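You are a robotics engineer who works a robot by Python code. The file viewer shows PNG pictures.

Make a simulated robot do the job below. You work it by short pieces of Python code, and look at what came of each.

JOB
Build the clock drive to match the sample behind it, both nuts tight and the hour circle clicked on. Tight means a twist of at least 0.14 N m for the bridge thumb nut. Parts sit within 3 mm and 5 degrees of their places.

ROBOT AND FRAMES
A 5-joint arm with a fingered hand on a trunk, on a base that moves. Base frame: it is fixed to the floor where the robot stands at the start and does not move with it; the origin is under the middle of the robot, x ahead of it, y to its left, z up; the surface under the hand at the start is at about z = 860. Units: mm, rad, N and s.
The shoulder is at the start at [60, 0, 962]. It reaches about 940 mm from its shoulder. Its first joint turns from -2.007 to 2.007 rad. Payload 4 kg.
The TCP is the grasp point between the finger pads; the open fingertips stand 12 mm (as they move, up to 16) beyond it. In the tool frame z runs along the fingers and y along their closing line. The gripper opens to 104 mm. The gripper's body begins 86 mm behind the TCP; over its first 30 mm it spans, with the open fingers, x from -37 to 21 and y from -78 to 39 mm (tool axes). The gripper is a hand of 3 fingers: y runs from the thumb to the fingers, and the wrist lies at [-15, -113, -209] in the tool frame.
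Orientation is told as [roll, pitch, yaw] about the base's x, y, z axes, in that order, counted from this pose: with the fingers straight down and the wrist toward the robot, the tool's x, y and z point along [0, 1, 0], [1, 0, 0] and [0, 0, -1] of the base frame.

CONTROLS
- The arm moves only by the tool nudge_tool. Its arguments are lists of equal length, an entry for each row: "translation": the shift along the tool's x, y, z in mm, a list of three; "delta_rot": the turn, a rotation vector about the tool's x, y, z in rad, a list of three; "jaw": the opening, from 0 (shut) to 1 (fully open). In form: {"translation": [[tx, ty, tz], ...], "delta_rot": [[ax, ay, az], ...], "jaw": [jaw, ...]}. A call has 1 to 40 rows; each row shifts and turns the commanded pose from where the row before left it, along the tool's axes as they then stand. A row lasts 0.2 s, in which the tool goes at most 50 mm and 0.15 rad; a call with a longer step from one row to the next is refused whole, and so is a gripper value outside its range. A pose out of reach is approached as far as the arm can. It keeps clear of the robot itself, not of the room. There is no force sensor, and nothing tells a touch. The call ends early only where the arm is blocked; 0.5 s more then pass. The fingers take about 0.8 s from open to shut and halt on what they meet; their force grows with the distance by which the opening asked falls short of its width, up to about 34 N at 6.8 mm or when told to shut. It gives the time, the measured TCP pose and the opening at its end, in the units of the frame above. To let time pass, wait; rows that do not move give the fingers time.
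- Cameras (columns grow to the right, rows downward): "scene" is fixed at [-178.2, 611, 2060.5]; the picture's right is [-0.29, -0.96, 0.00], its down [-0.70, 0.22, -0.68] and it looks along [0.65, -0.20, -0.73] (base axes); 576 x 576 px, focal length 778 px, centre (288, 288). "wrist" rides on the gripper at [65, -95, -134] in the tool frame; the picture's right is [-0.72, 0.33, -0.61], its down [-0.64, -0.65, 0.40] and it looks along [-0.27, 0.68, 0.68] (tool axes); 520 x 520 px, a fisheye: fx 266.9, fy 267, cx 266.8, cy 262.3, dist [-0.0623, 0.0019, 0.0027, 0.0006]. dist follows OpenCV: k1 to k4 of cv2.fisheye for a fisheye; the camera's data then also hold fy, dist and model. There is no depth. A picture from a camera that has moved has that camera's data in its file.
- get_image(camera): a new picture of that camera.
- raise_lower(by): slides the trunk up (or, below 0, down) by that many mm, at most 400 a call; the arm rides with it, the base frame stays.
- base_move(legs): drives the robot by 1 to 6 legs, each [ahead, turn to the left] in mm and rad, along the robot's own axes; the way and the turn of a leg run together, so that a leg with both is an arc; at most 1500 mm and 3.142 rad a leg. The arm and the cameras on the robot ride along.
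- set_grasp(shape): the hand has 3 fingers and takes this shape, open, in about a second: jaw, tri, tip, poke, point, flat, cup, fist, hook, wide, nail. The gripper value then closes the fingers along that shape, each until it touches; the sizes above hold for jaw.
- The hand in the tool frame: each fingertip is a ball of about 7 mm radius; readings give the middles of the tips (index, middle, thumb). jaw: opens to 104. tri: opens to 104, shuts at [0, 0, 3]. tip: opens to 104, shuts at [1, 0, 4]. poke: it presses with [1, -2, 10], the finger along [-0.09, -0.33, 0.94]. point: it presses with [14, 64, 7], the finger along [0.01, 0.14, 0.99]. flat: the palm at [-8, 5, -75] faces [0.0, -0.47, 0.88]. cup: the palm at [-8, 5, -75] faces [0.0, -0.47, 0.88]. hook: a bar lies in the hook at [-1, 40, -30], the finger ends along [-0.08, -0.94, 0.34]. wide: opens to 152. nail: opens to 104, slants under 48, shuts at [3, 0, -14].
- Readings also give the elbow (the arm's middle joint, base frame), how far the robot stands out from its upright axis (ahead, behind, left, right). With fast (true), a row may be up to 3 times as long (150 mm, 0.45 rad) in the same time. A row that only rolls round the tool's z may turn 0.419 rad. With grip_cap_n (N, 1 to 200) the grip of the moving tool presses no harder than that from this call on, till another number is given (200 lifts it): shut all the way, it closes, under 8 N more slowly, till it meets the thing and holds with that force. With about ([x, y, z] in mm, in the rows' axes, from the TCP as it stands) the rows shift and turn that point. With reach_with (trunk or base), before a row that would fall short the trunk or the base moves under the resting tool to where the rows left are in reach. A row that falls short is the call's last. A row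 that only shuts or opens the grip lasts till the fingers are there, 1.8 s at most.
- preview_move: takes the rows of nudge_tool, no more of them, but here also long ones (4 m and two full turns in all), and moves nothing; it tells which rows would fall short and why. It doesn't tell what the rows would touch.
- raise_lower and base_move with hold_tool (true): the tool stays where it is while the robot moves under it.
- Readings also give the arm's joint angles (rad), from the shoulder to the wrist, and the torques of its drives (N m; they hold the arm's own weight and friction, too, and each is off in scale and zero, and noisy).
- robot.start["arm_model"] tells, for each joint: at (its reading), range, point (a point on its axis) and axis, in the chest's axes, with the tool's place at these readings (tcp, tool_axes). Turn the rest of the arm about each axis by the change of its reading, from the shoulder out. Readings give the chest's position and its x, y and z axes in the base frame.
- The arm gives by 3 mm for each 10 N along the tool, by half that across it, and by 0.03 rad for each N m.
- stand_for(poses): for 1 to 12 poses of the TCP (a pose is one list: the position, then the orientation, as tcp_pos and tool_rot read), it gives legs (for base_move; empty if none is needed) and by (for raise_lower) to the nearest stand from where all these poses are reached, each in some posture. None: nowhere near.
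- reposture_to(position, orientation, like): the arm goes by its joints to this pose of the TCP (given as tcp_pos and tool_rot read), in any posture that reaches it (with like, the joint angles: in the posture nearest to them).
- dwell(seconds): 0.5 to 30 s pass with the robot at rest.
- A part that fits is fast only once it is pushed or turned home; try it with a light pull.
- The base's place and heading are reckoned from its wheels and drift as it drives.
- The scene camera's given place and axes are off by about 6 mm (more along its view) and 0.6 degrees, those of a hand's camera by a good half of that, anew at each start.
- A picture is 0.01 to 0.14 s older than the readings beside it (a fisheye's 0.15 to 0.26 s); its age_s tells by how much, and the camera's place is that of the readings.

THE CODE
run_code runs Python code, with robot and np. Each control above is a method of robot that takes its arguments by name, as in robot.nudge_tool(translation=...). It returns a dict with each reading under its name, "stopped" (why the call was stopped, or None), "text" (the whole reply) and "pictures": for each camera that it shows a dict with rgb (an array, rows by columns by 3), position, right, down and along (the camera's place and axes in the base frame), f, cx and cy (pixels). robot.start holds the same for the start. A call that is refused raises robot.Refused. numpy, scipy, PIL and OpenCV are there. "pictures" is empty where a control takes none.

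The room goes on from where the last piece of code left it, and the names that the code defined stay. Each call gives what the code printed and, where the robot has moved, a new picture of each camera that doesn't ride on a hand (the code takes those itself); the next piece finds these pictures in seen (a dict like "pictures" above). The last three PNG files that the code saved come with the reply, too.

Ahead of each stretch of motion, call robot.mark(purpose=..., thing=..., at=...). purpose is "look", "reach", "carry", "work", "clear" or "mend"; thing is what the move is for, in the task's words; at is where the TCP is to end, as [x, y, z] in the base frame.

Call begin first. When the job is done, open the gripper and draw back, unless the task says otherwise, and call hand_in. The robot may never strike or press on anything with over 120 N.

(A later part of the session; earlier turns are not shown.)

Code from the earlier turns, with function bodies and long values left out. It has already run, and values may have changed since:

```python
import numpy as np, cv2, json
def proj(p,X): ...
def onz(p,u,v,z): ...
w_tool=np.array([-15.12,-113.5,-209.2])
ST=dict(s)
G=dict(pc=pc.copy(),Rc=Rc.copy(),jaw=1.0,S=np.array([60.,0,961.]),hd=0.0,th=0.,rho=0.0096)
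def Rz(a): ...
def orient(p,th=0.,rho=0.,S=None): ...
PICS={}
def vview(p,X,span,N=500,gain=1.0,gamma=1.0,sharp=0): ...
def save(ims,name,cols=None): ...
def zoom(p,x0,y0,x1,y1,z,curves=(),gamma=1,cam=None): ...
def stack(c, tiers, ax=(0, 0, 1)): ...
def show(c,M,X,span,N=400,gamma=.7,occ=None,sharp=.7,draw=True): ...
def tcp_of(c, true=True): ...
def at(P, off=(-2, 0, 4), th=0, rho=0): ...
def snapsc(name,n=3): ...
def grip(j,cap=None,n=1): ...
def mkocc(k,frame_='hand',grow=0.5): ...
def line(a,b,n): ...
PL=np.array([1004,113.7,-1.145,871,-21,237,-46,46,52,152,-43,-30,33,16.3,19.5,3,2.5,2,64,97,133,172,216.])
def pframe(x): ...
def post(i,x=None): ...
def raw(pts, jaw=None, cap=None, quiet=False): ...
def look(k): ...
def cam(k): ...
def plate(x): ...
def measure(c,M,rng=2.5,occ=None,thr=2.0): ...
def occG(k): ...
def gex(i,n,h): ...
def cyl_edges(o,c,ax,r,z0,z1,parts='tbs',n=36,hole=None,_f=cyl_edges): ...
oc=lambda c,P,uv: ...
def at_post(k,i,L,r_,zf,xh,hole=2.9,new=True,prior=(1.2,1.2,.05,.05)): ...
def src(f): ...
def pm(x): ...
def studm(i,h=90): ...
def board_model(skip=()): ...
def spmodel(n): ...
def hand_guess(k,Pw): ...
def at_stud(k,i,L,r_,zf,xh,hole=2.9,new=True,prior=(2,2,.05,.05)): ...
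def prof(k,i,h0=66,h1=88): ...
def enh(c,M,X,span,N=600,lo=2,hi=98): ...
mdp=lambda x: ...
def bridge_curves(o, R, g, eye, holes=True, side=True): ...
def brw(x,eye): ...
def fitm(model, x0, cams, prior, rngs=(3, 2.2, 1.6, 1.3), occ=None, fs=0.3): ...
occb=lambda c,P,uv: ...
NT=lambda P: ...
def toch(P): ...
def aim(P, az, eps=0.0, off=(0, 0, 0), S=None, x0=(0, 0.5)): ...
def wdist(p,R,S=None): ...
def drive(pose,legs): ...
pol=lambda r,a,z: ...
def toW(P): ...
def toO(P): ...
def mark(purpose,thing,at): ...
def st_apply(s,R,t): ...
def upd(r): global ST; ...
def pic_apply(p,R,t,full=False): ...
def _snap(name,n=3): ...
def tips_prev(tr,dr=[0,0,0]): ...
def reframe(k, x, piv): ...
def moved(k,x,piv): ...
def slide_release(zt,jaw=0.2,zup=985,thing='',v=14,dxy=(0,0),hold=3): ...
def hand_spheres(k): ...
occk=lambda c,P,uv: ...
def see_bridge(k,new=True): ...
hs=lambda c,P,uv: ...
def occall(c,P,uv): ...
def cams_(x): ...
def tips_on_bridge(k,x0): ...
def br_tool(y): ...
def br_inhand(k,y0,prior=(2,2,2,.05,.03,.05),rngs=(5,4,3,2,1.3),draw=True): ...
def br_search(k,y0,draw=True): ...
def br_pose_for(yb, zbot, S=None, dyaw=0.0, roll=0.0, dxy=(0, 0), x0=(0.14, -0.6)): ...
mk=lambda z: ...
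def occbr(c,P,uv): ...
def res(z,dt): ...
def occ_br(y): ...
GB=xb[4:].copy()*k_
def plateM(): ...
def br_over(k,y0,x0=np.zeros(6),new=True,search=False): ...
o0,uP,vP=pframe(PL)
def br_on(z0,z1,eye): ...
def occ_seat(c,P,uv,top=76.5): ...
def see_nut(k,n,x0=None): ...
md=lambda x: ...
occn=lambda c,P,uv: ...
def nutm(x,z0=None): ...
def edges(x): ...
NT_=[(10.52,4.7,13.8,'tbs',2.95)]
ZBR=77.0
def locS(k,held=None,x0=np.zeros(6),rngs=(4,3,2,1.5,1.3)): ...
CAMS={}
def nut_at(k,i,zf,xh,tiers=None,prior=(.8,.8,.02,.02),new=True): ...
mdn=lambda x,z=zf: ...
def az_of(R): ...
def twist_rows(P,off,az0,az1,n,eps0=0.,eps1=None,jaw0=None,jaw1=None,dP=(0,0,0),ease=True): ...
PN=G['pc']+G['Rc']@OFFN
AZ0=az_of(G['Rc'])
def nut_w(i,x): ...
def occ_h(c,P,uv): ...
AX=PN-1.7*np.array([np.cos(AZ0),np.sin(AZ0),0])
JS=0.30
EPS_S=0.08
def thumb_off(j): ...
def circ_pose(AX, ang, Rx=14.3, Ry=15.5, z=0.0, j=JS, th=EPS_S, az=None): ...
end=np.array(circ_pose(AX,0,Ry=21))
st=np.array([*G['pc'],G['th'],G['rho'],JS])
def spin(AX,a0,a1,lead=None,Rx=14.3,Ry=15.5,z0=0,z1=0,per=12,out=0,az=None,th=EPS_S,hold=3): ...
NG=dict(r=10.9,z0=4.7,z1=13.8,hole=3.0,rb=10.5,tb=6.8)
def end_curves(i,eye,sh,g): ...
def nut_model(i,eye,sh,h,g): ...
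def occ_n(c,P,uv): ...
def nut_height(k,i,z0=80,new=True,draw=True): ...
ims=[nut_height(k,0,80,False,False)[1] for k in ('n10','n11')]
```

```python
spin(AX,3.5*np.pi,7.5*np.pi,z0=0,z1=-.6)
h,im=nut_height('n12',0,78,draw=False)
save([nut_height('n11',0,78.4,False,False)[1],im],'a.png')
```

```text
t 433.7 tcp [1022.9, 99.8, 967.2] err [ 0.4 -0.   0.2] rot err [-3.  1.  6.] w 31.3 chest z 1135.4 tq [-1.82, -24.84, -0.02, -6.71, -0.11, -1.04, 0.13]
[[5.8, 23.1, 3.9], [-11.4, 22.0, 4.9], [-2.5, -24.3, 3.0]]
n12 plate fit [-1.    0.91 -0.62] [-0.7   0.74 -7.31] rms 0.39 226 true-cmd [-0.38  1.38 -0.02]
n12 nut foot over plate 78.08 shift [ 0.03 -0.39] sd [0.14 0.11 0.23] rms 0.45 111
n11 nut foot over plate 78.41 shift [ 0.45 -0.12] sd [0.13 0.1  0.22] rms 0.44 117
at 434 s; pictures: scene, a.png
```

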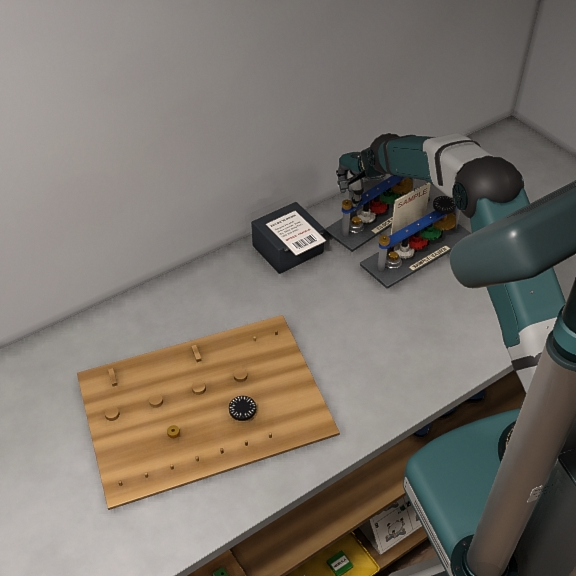

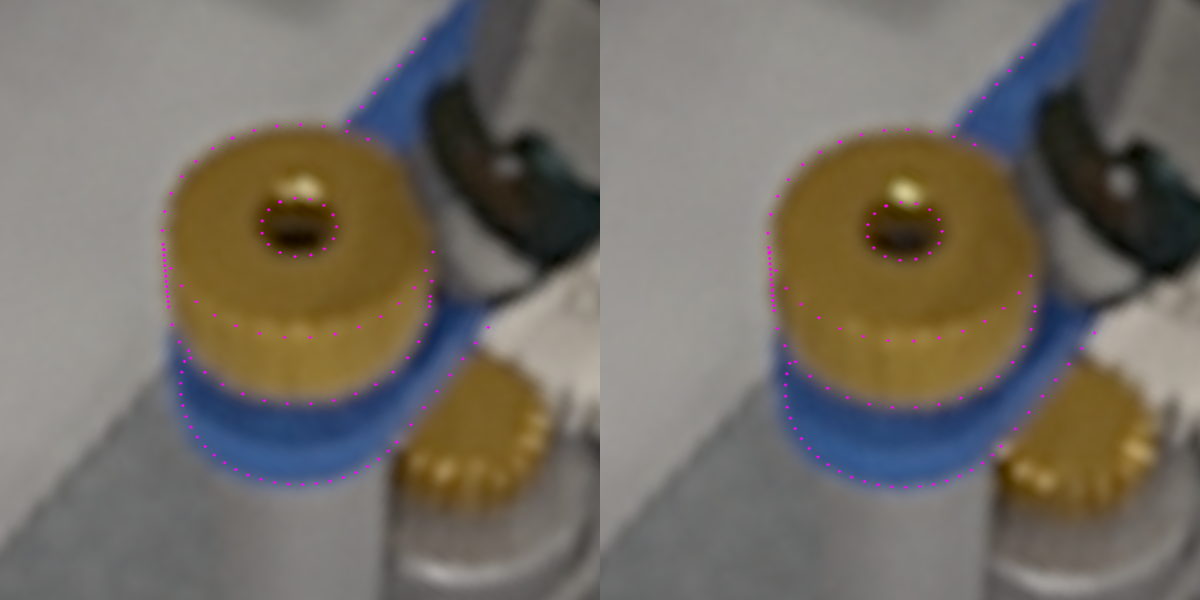

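```python
obs=[]
v_=vview(cam('x3'),[895,45,950],90,500);Xs0=onz(v_,122,275,963.8);print(Xs0)
Xs5=None
def seen_at(X):
    out=[]
    for k,p in PICS.items():
        if p.get('model')!='fisheye': continue
        try: c=CAMS.get(k) or cam(k)
        except Exception: continue
        uv=proj(c,np.array(X,float));D=np.linalg.norm(np.array(X)-c['position'])
        if np.hypot(uv[0]-c['cx'],uv[1]-c['cy'])<255 and uv[1]<512 and uv[0]<400: out.append((round(D),k,uv.round().tolist()))
    return sorted(out)[:14]
print(seen_at(Xs0))
c=cam('p3_');Xs5=onz(c,(1582-1300)*.8,(1273-650)*.8,963.8);print(Xs5,seen_at(Xs5))
ims=[show(cam(k),[],Xs0-[0,0,6],50,400,draw=False) for _,k,_ in seen_at(Xs0)[:8]]
save(ims,'a.png',4)
ims=[show(cam(k),[],Xs5-[0,0,6],50,400,draw=False) for _,k,_ in seen_at(Xs5)[:8]]
save(ims,'b.png',4)
```

```text
[876.56  78.31 963.8 ]
[(161, 'n10', [232.0, 507.0]), (170, 'n8', [229.0, 501.0]), (172, 'n7', [226.0, 500.0]), (175, 'm14', [165.0, 496.0]), (175, 'n6', [225.0, 498.0]), (180, 'n5', [219.0, 493.0]), (181, 'n4', [217.0, 496.0]), (182, 'n9', [296.0, 498.0]), (189, 'm6', [162.0, 485.0]), (193, 'q6', [203.0, 484.0]), (202, 'q5', [194.0, 481.0]), (214, 'q4', [188.0, 476.0]), (221, 'q3', [182.0, 473.0]), (263, 'm5', [310.0, 389.0])]
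[ 948.74 -122.9   963.8 ] [(207, 'p8_', [256.0, 510.0]), (215, 'h5', [309.0, 497.0]), (219, 'p6_', [242.0, 506.0]), (220, 'c5', [297.0, 493.0]), (220, 'h3', [302.0, 497.0]), (220, 'h4', [302.0, 496.0]), (227, 'p5_', [233.0, 504.0]), (229, 'c4', [284.0, 491.0]), (230, 'c3', [284.0, 494.0]), (232, 'k6', [342.0, 485.0]), (233, 'h6', [285.0, 492.0]), (234, 'p4_', [228.0, 500.0]), (236, 'k3', [333.0, 484.0]), (236, 'k4', [334.0, 484.0])]
at 434 s; pictures: a.png, b.png
```

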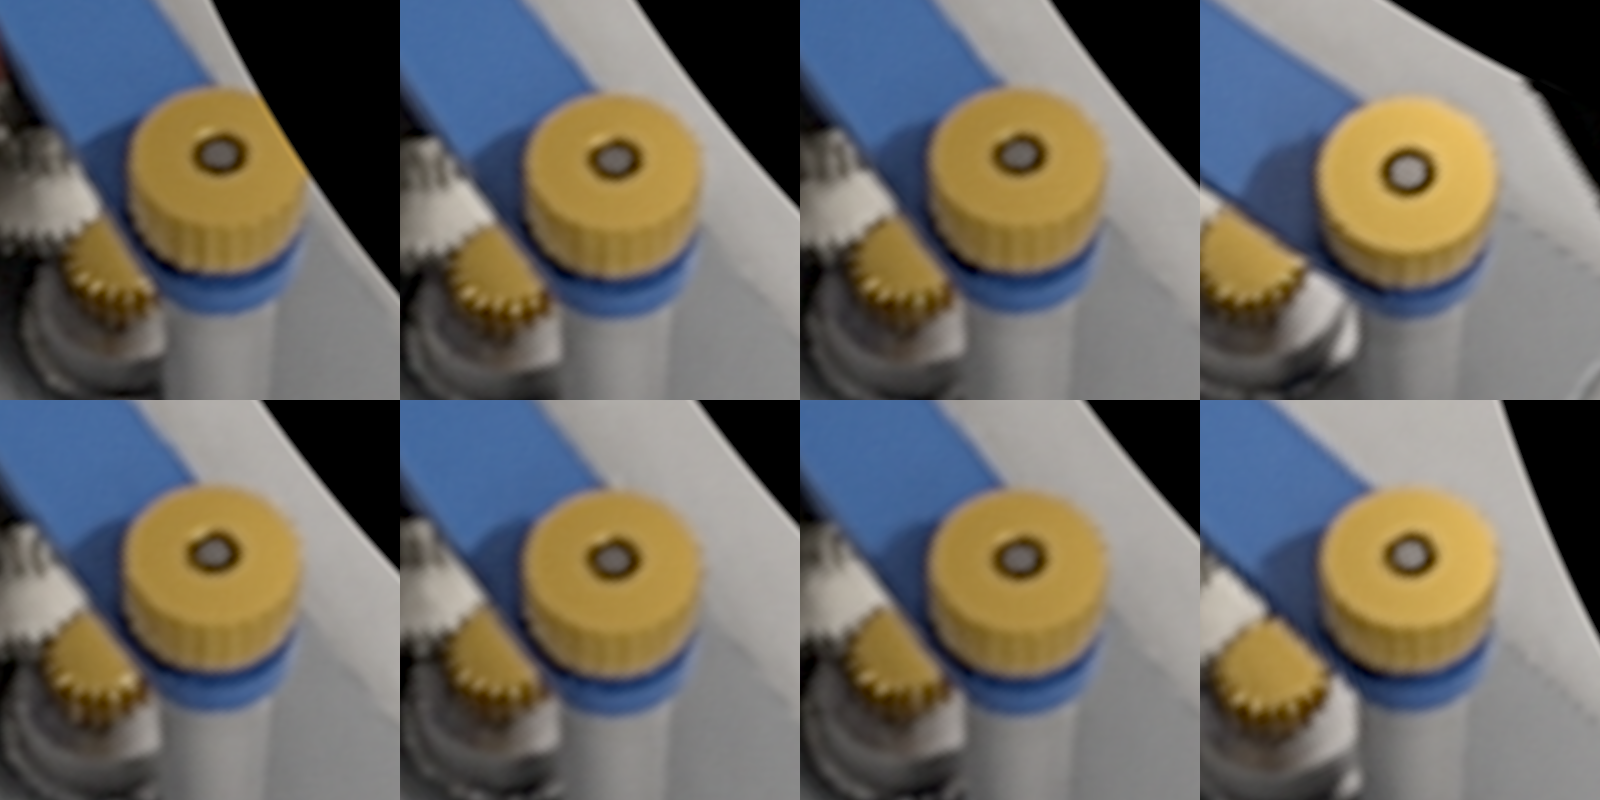

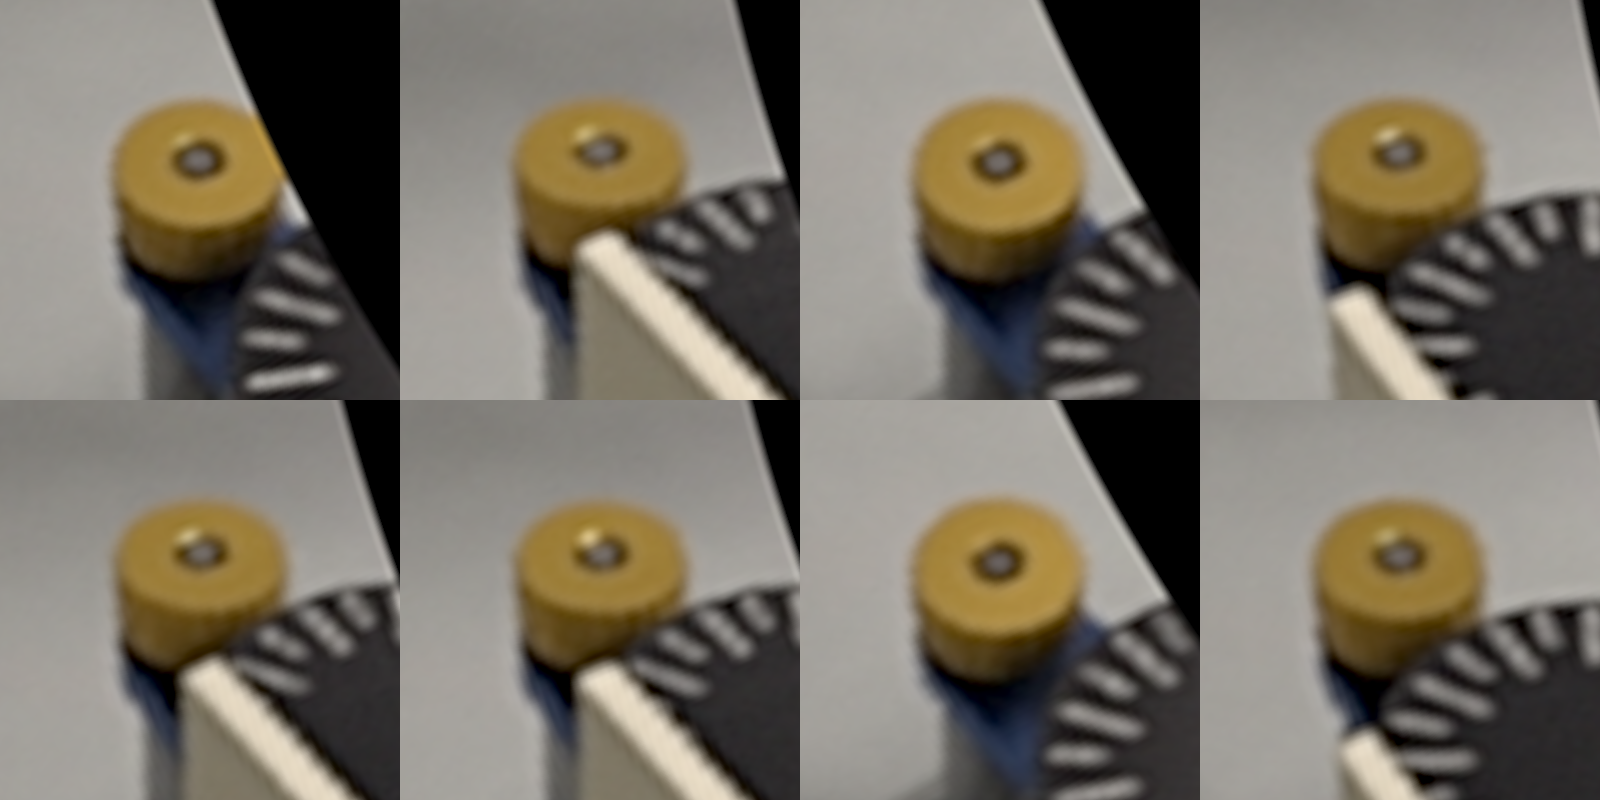

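```python
def force(tq0):
    # contact force on the hand (radial, tangential, up) from the change of the drive torques
    d=np.array(ST['joint torques'])-tq0;S=G['S'];p=G['pc'];r=np.linalg.norm((p-S)[:2]);ur=(p-S)[:2]/r
    el=np.array(ST['elbow']);w=p+G['Rc']@w_tool
    A=np.array([[-(p[2]-q[2])*-1,(p-q)[:2]@ur] for q in (S,el,w)])/1000.
    A=np.array([[(q[2]-p[2]),(p-q)[:2]@ur] for q in (S,el,w)])/1000.
    wt=np.array([1/.5,1/.2,1/.08]);f=np.linalg.lstsq(A*wt[:,None],d[[1,3,5]]*wt,rcond=None)[0]
    return np.array([f[0],d[0]/(r/1000),f[1]]).round(1)
TQ0=np.array([0.75,-24.4,-.3,-6.7,-.1,-.93,-.03])
a=7.5*np.pi;first=True
for q_ in range(4):
    rows=[circ_pose(AX,a+np.pi/6*i,12.2 if not(first and i==1) else 13.2,13.6,-.6) for i in (1,2,3)];a+=np.pi/2
    raw(rows,cap=20 if first else None,quiet=True);first=False
    print(['near','left','far','right'][q_],'force rad,tang,up',force(TQ0),'thumb',ST['fingertips'][2],'err',(np.array(ST['tcp_pos'])-G['pc']).round(1),ST['joint torques'])
raw([rows[-1]]*2,quiet=True)
h,im=nut_height('n13',0,77.5,draw=False)
save([nut_height('n12',0,78.1,False,False)[1],im],'a.png')
```

```text
near force rad,tang,up [-2.7 -0.9  1.1] thumb [4.3, -24.7, 3.7] err [-0.5  2.3  0.5] [0.12, -23.81, -0.18, -7.34, -0.08, -1.29, -0.02]
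left force rad,tang,up [-4.8  5.5  0.8] thumb [3.5, -24.2, 3.2] err [-1.7  1.7 -2.2] [4.74, -25.04, -0.25, -7.92, -0.1, -1.84, -0.25]
far force rad,tang,up [ 3.1 -3.3 -0.5] thumb [-10.5, -17.8, 1.0] err [-0.3 -1.9 -1.8] [-1.74, -24.16, -0.34, -5.91, -0.12, -0.37, 0.13]
right force rad,tang,up [13.9 -7.3  5.4] thumb [1.8, -15.0, 2.2] err [ 5.4 -0.3  3.8] [-4.62, -17.49, -0.27, 0.43, -0.08, 2.62, 0.02]
n13 plate fit [-0.2   0.63 -2.87] [-0.37  0.02 -6.05] rms 0.50 187 true-cmd [ 4.84 -0.49  3.08]
n13 nut foot over plate 79.72 shift [-1.4  -1.63] sd [0.27 0.24 0.55] rms 0.43 84
n12 nut foot over plate 78.09 shift [ 0.04 -0.39] sd [0.14 0.11 0.23] rms 0.45 111
at 439 s; pictures: scene, a.png
```

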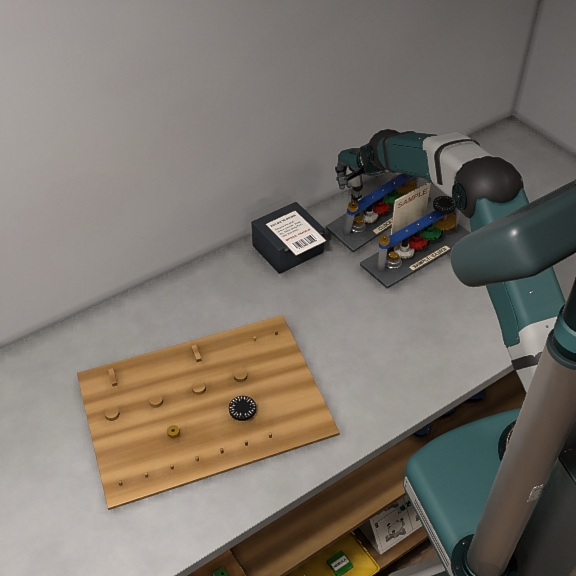

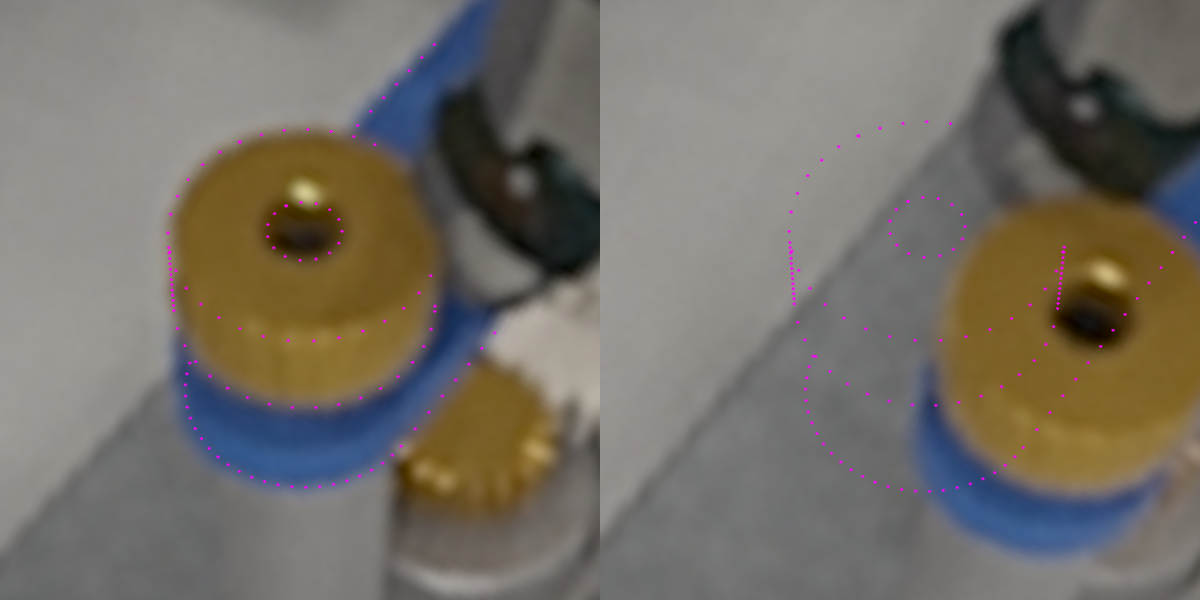

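```python
snapsc('sc7');look('n14');c=cam('n14')
save([zoom(cam('sc5'),310,140,470,300,5),zoom(cam('sc7'),310,140,470,300,5)],'a.png')
save([show(CAMS['n12'],plate(PL),post(0)+uP*50+[0,0,30],260,800),show(c,plate(PL),post(0)+uP*50+[0,0,30],260,800)],'b.png')
```

```text
at 439 s; pictures: a.png, b.png
```

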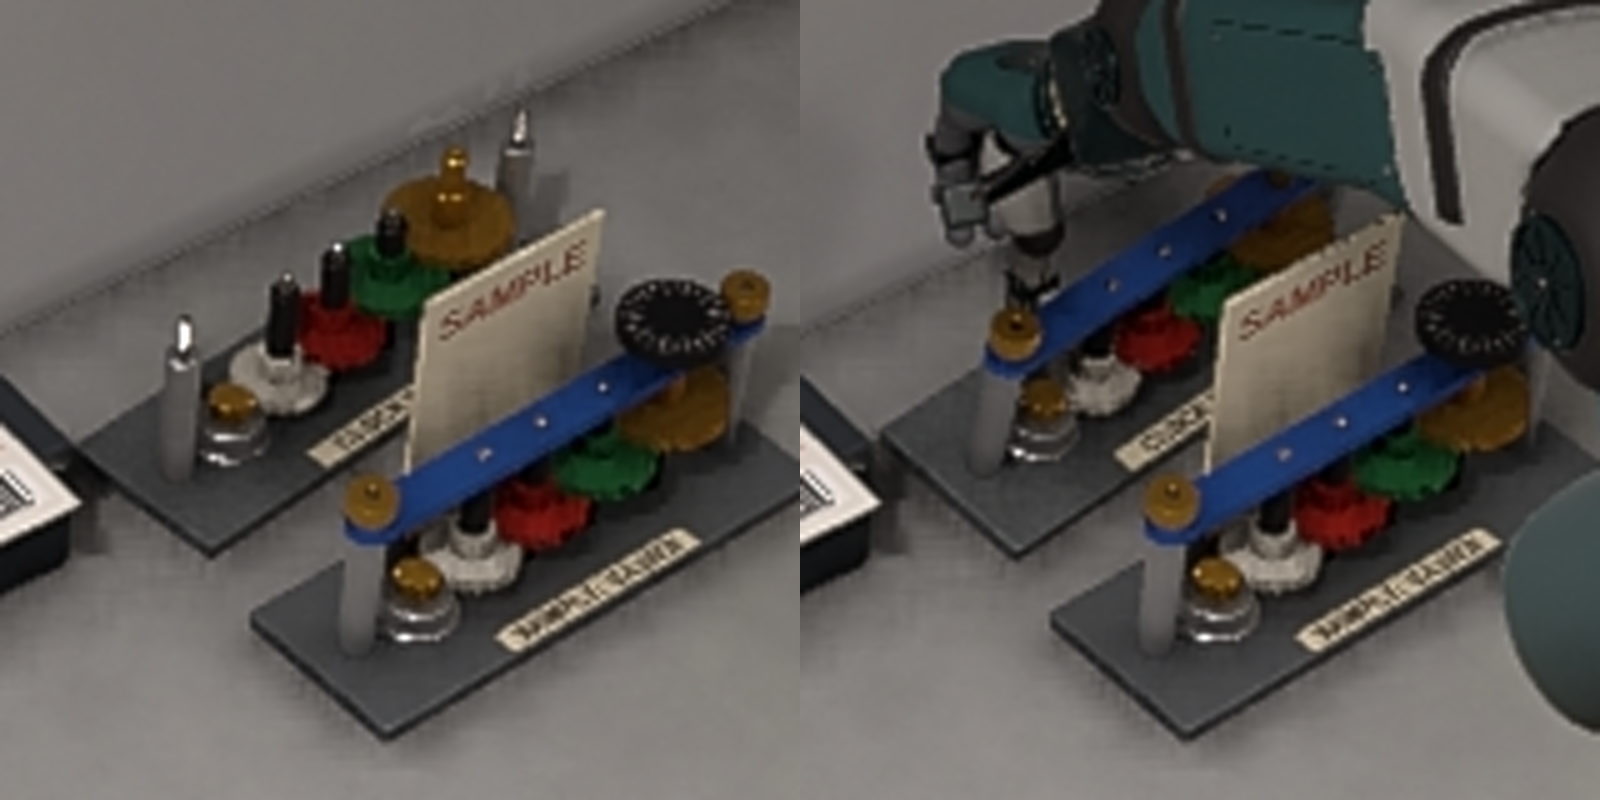

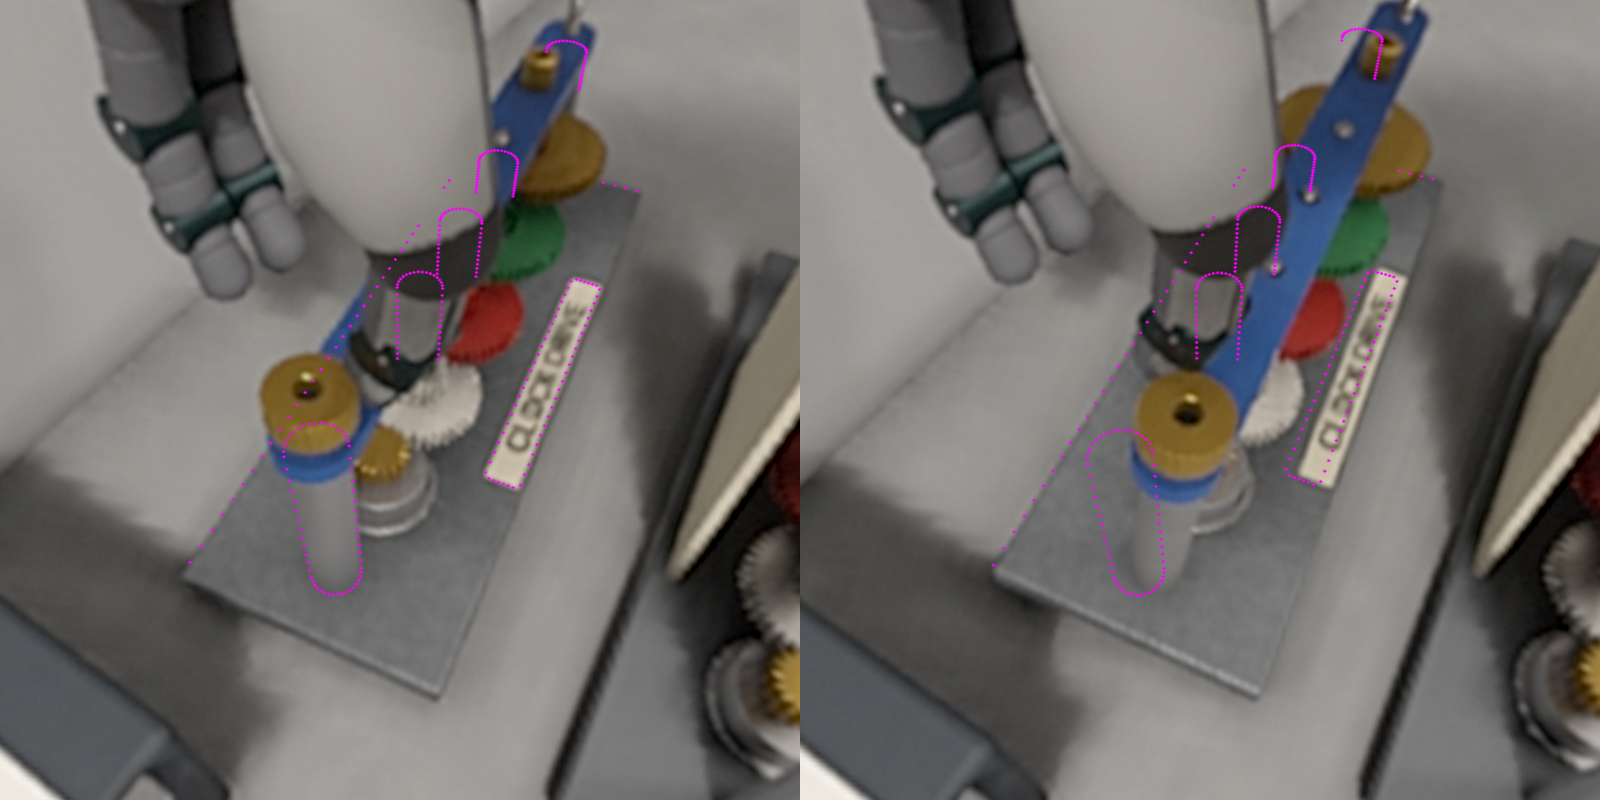

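```python
p0=G['pc'].copy();mark('mend','clock drive rocked by the thumb',p0+vP*29)
ss=np.array([1,3,5.5,8,10.5,13,15.5,18,20.5,23,26,29,29,29,29])
raw([p0+vP*s for s in ss]);print(ST['fingertips'],force(TQ0))
look('n15');snapsc('sc8');c,M,occ=locS('n15',rngs=(6,5,4,3,2,1.3))
save([zoom(cam('sc5'),310,140,470,300,5),zoom(cam('sc8'),310,140,470,300,5)],'a.png')
save([show(cam('n15'),plate(PL),post(0)+uP*50+[0,0,30],260,800),show(c,M,post(0)+uP*50+[0,0,30],260,800,occ=occ)],'b.png')
```

```text
t 442.6 tcp [1047.36, 114.63, 966.9] err [-1.4  0.5 -0.1] rot err [ 3. -2. -1.] w 31.0 chest z 1135.2 tq [0.52, -26.1, -0.08, -6.69, -0.09, -0.99, -0.01]
[[5.8, 23.1, 3.9], [-11.4, 22.0, 4.9], [-0.4, -24.2, 2.7]] [ 1.  -0.3 -1.4]
n15 plate fit [ 5.43 -3.46 -1.36] [-39.42   1.45 -14.89] rms 0.48 280 true-cmd [ 6.93 -3.23  0.08]
at 443 s; pictures: scene, a.png, b.png
```

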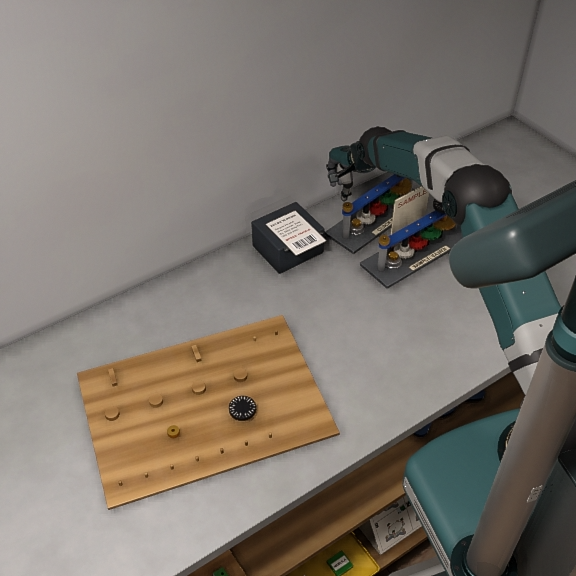

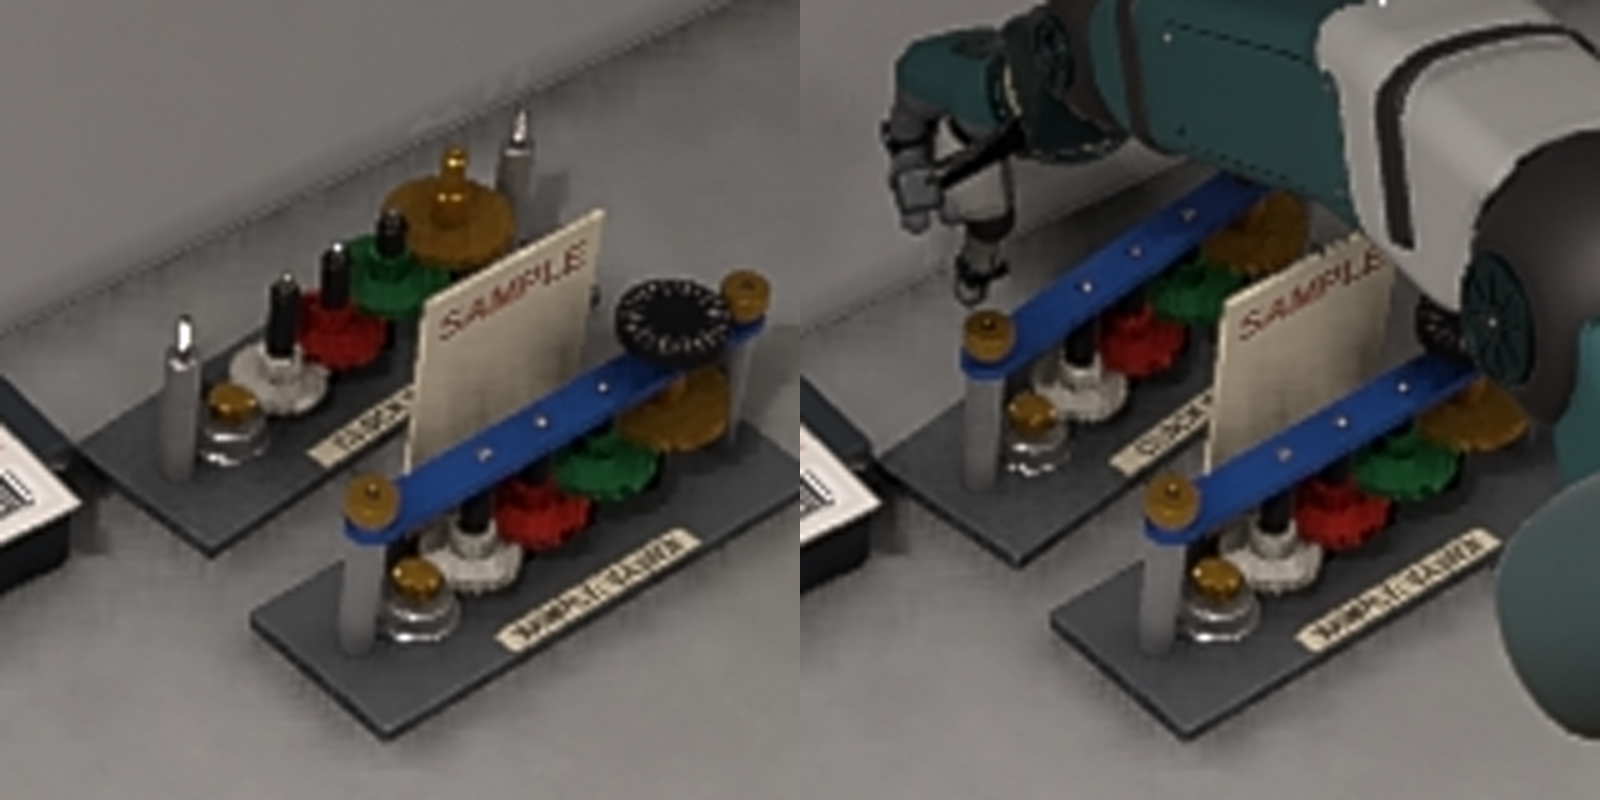

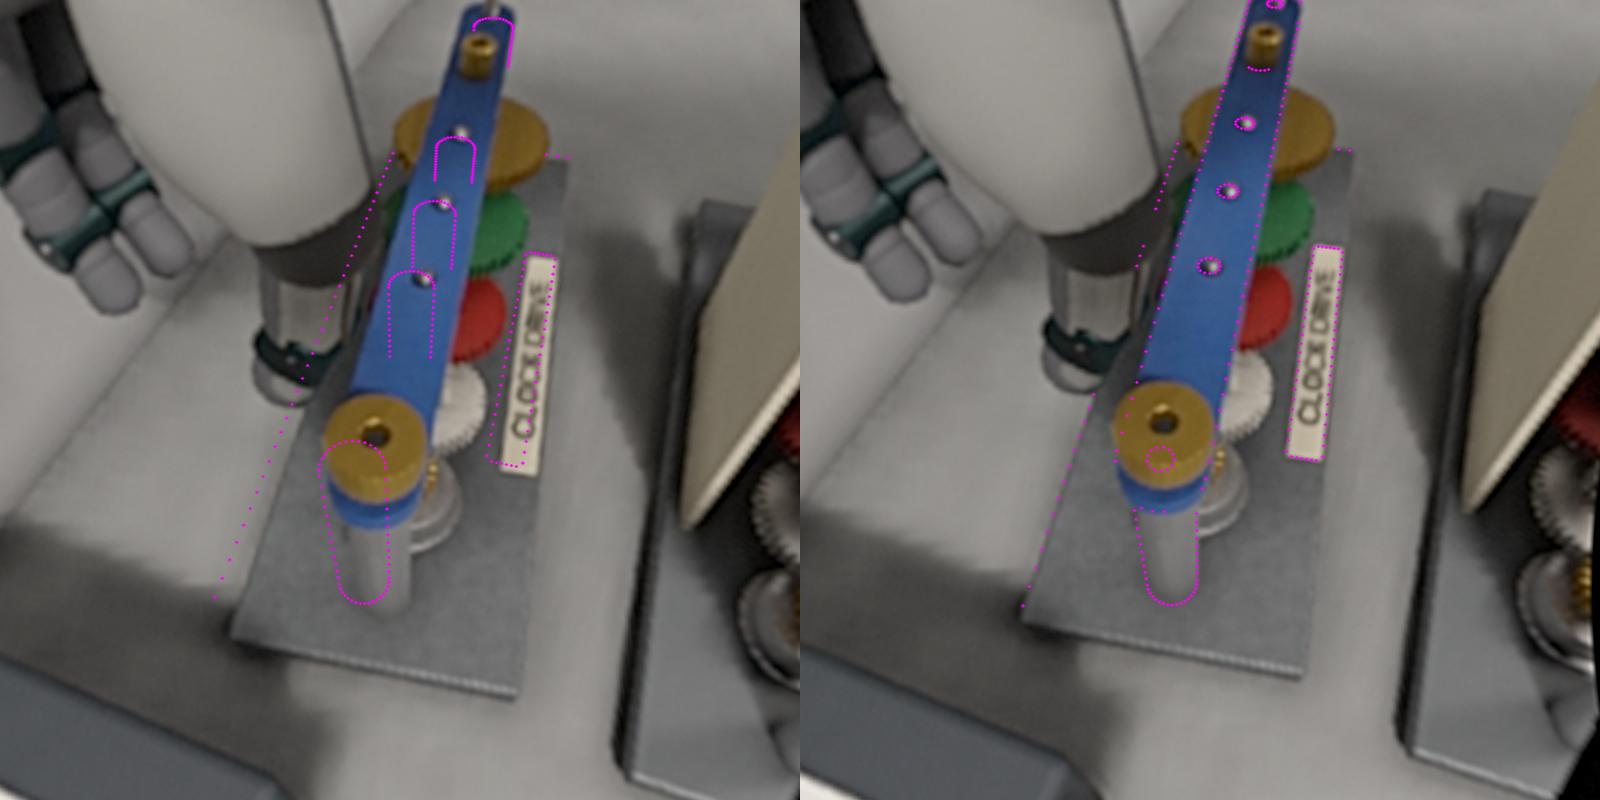

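```python
def replate(k,bias=(1.0,1.0),yaw0=-.0045):
    # move the plate's model so that this picture has the usual small camera error
    c,M,occ=locS(k,rngs=(6,5,4,3,2,1.3));tp,tR=tcp_of(c);pc=PICS[k]['pc']
    dy=az_of(tR)-az_of(PICS[k]['Rc'])-yaw0;R=Rz(-dy);new=R@(post(0)-tp)+pc+[*bias,0]
    print('plate moves by',(new-post(0))[:2],'yaw deg',np.degrees(-dy));PL[0:2]=new[:2];PL[2]-=dy
    global uP,vP
    o0,uP,vP=pframe(PL);return locS(k)
PL_old=PL.copy()
c,M,occ=replate('n15');print([post(i).round(1) for i in (0,4,5)])
h,im=nut_height('n15',0,77.5,False,False)
save([im,show(c,[],post(0)+[0,0,83],50,600,draw=False),show(c,[],Xs0-[0,0,6],50,600,draw=False)],'a.png')
```

```text
n15 plate fit [ 5.43 -3.46 -1.36] [-39.42   1.45 -14.89] rms 0.48 280 true-cmd [ 6.93 -3.23  0.08]
plate moves by [-6.02  2.31] yaw deg 2.0588549555513804
n15 plate fit [-0.52  0.72 -1.38] [ -3.25   2.01 -14.81] rms 0.46 277 true-cmd [0.98 1.01 0.06]
[array([996.2, 116.7, 873.8]), array([1073.7,  -36.4,  873.8]), array([1093.7,  -75.9,  873.8])]
n15 nut foot over plate 78.26 shift [-1.01 -0.26] sd [0.12 0.16 0.33] rms 0.57 140
at 443 s; pictures: a.png
```

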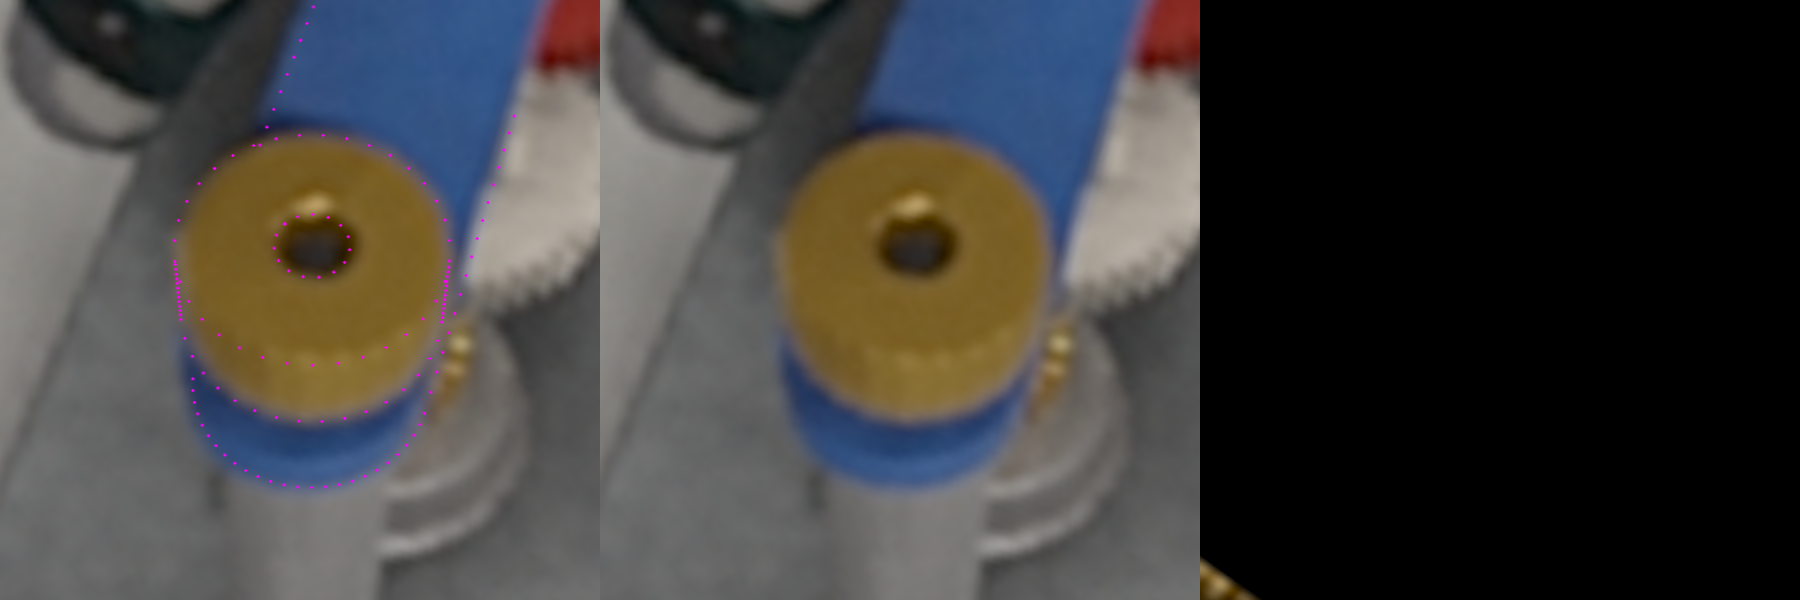

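```python
def crop(c,X,span=16,N=380):
    v=vview(c,X,span,N,gamma=1,sharp=.5);im=v['rgb'].astype(float);a,b=np.percentile(im,[.5,97]);return np.clip((im-a)/(b-a)*255,0,255).astype(np.uint8)
Pold=post(0,PL_old)
ims=[crop(CAMS[k],Pold+[0,0,92]) for k in ('n10','n11','n12')]+[crop(CAMS['n15'],post(0)+[0,0,92]),crop(cam('n8'),Xs0+[0,0,1])]
for k,P in (('n10',Pold),('n11',Pold),('n12',Pold),('n15',post(0))):
    d=CAMS[k]['position']-P-[0,0,92];print(k,np.degrees(np.arcsin(d[2]/np.linalg.norm(d))))
d=cam('n8')['position']-Xs0;print(np.degrees(np.arcsin(d[2]/np.linalg.norm(d))))
ims+=[crop(CAMS[k],Pold+[0,0,84],42) for k in ('n10','n11','n12')]+[crop(CAMS['n15'],post(0)+[0,0,84],42),crop(cam('n8'),Xs0-[0,0,6],42)]
save(ims,'a.png',5)
```

```text
n10 45.01268216817423
n11 51.30458485796605
n12 50.80530289745097
n15 56.400921080131795
52.75751772485043
at 443 s; pictures: a.png
```

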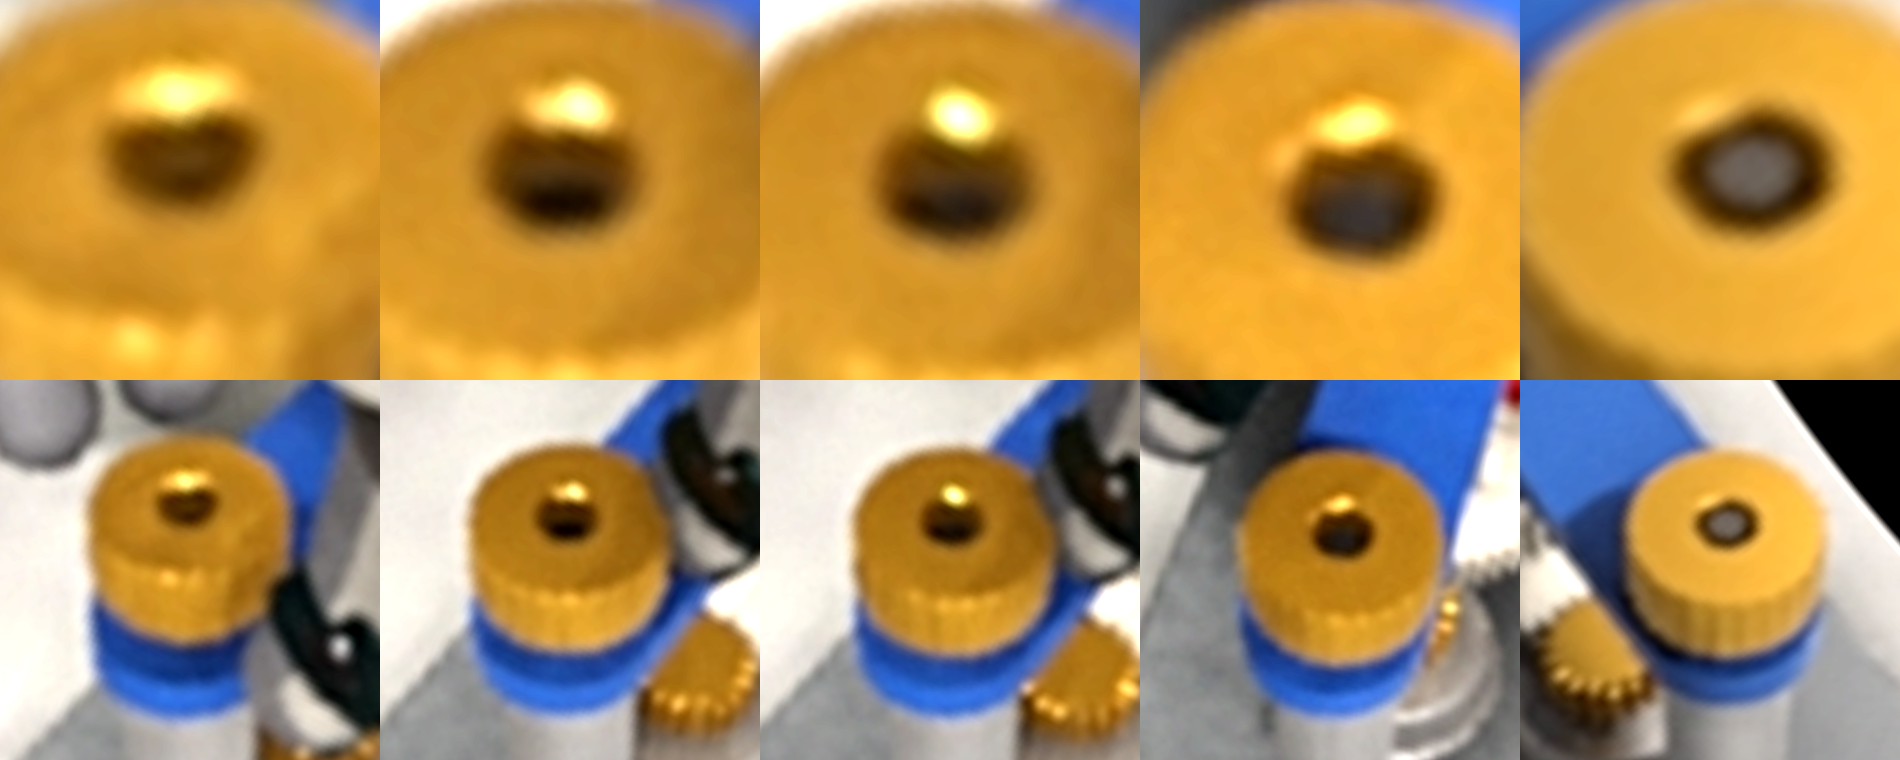

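```python
AZ0=az_of(G['Rc']);AZ0=az_of(orient(post(0)+[0,0,90],0,0))
AX=post(0)+[-1,-1,88.6]
mark('work','thumb nut on the near stud',circ_pose(AX,1.5*np.pi,23,23)[:3])
rows=[circ_pose(AX,np.radians(a),r,r) for a,r in ((200,33),(225,32),(248,28),(264,24),(270,23))]
raw(rows+[rows[-1]]*3);print(ST['fingertips'])
def nut_fix(k,i,z0,new=True):
    h,im=nut_height(k,i,z0,new,False);c=CAMS[k]
    x,sd,rms,n=fitm(lambda x,eye:nut_model(i,eye,x[:2],x[2],NG),[0,0,h],[c],[1,1,4],occ=occ_n,rngs=(2,1.5,1.3))
    tp,tR=tcp_of(c);P=post(i)+[x[0],x[1],88];A=PICS[k]['pc']+PICS[k]['Rc']@tR.T@(P-tp);print('axis in commanded frame',A-post(i))
    save([im,cv2.resize(crop(c,post(i)+[x[0],x[1],h+13.8]),(600,600))],'a.png');return A,h
A_,h=nut_fix('n16',0,78)
```

```text
t 444.2 tcp [1019.26, 93.57, 965.4] err [ 0.   0.1 -1.8] rot err [-1. -2.  1.] w 30.6 chest z 1135.2 tq [0.65, -24.15, -0.2, -6.63, -0.07, -0.83, -0.02]
[[5.8, 23.1, 3.9], [-11.4, 22.0, 4.9], [-0.4, -24.2, 2.7]]
n16 plate fit [ 0.41  0.64 -1.32] [ -5.28   3.   -10.36] rms 0.42 214 true-cmd [ 2.2   0.68 -0.73]
n16 nut foot over plate 78.13 shift [-0.19 -0.69] sd [0.14 0.1  0.24] rms 0.47 133
axis in commanded frame [-2.57 -1.5  88.96]
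at 444 s; pictures: scene, a.png
```

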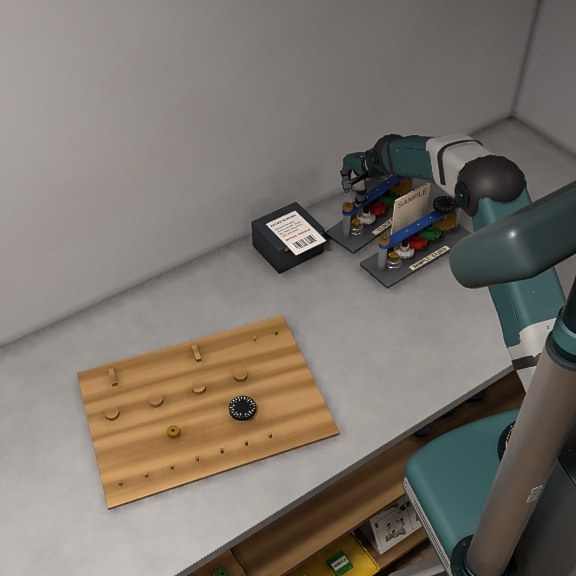

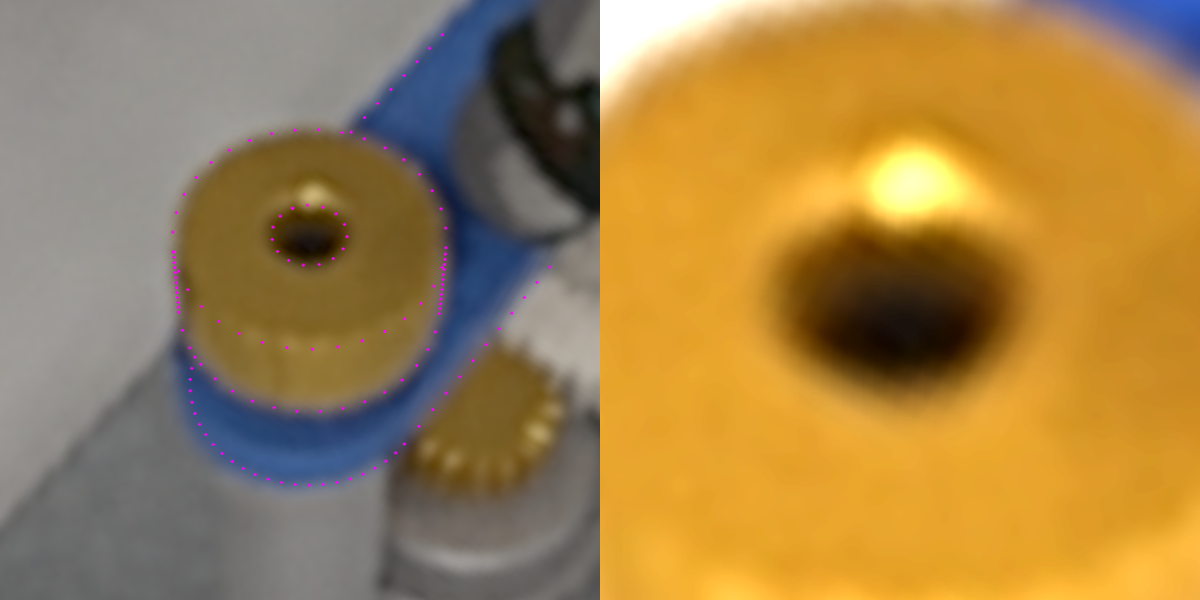

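```python
def getc(k): 
    c=CAMS.get(k) or cam(k);c['key']=k;return c
def endmodel(x,eye,out):
    # x: nut xy, top z, bottom z, r | bridge end xy, underside z, r
    d=(np.array(eye)-[x[5],x[6],0])[:2];a0=np.arctan2(d[1],d[0]);an=a0+np.linspace(-1.25,1.25,24)
    dev=np.abs((an-out+np.pi)%(2*np.pi)-np.pi);sgn=np.sign(np.sin(an-out))
    P=np.c_[x[5]+x[8]*np.cos(an),x[6]+x[8]*np.sin(an),0*an+x[7]]
    ok=dev<np.pi/2;uo=np.array([np.cos(out),np.sin(out),0]);vo=np.array([-uo[1],uo[0],0])
    P[~ok]=np.array([x[5],x[6],x[7]])+np.outer(sgn[~ok],vo)*x[8]-np.outer((dev[~ok]-np.pi/2)*x[8],uo)
    return [P]+stack([x[0],x[1],0],[(x[4],x[3],x[2],'tbs',3.0)])
ksS=['n8','n7','n6','n5','n4','n9','m14','m6','q6','q5','q4','q3','m5']
Xs5_=np.array([948.7,-122.9]);outS=np.arctan2(*(Xs0[:2]-Xs5_)[::-1]);print(np.degrees(outS))
_m=measure
def measure(c,M,rng=2.5,occ=None,thr=2.0):
    c=dict(c)
    if c.get('wide'): c['cx0']=c['cx']
    return _m(c,M,rng,occ,thr)
def jfit(cs,x0,out,occ=None):
    n=len(cs);pri=np.r_[[4,4,5,5,1,4,4,5,.6],[.8]*(2*n)]
    def cams_(x):
        o=[]
        for i,c in enumerate(cs):
            q=dict(c);q['position']=np.array(c['position'])+[x[9+2*i],x[10+2*i],0];o.append(q)
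        return o
    x,sd,rms,m=fitm(lambda x,eye:endmodel(x,eye,out),np.r_[x0,np.zeros(2*n)],cams_,pri,occ=occ,rngs=(4,3,2,1.5,1.3))
    print('nut xy',x[:2],'top %.2f bottom %.2f r %.2f'%(x[2]-PL[3],x[3]-PL[3],x[4]),'| end xy-nut',x[5:7]-x[:2],'underside %.2f r %.2f'%(x[7]-PL[3],x[8]),'sd',sd[:9],'rms %.2f'%rms,m)
    return x,cams_(x)
xs,cS=jfit([getc(k) for k in ksS],[*Xs0[:2],PL[3]+90,PL[3]+81,10.8,*Xs0[:2],PL[3]+70.4,10.5],outS)
ims=[show(c,endmodel(xs,c['position'],outS),[*xs[:2],PL[3]+83],45,400) for c in [cS[i] for i in (0,5,6,12)]]
def shifted(k):
    c=dict(getc(k));R=Rz(PL[2]-PL_old[2]);t=post(0)-R@post(0,PL_old);pic_apply(c,R,t);return c
xm,cM=jfit([shifted('n12'),getc('n15'),getc('n16')],[*post(0)[:2],PL[3]+92,PL[3]+83,10.8,*post(0)[:2],PL[3]+70.4,10.5],PL[2]+np.pi,occ=occ_n)
ims+=[show(c,endmodel(xm,c['position'],PL[2]+np.pi),[*xm[:2],PL[3]+83],45,400) for c in cM]
save(ims,'a.png',4)
```

```text
109.72387296296199
nut xy [876.69  81.35] top 95.26 bottom 85.51 r 10.33 | end xy-nut [0.1  0.38] underside 75.77 r 9.90 sd [0.32 0.68 0.96 1.03 0.07 0.33 0.69 1.11 0.12] rms 0.30 1524
nut xy [995.78 116.24] top 92.22 bottom 82.75 r 10.77 | end xy-nut [0.6  0.32] underside 70.47 r 10.95 sd [1.47 0.98 1.92 2.05 0.18 1.49 0.99 2.28 0.25] rms 0.40 332
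at 444 s; pictures: a.png
```

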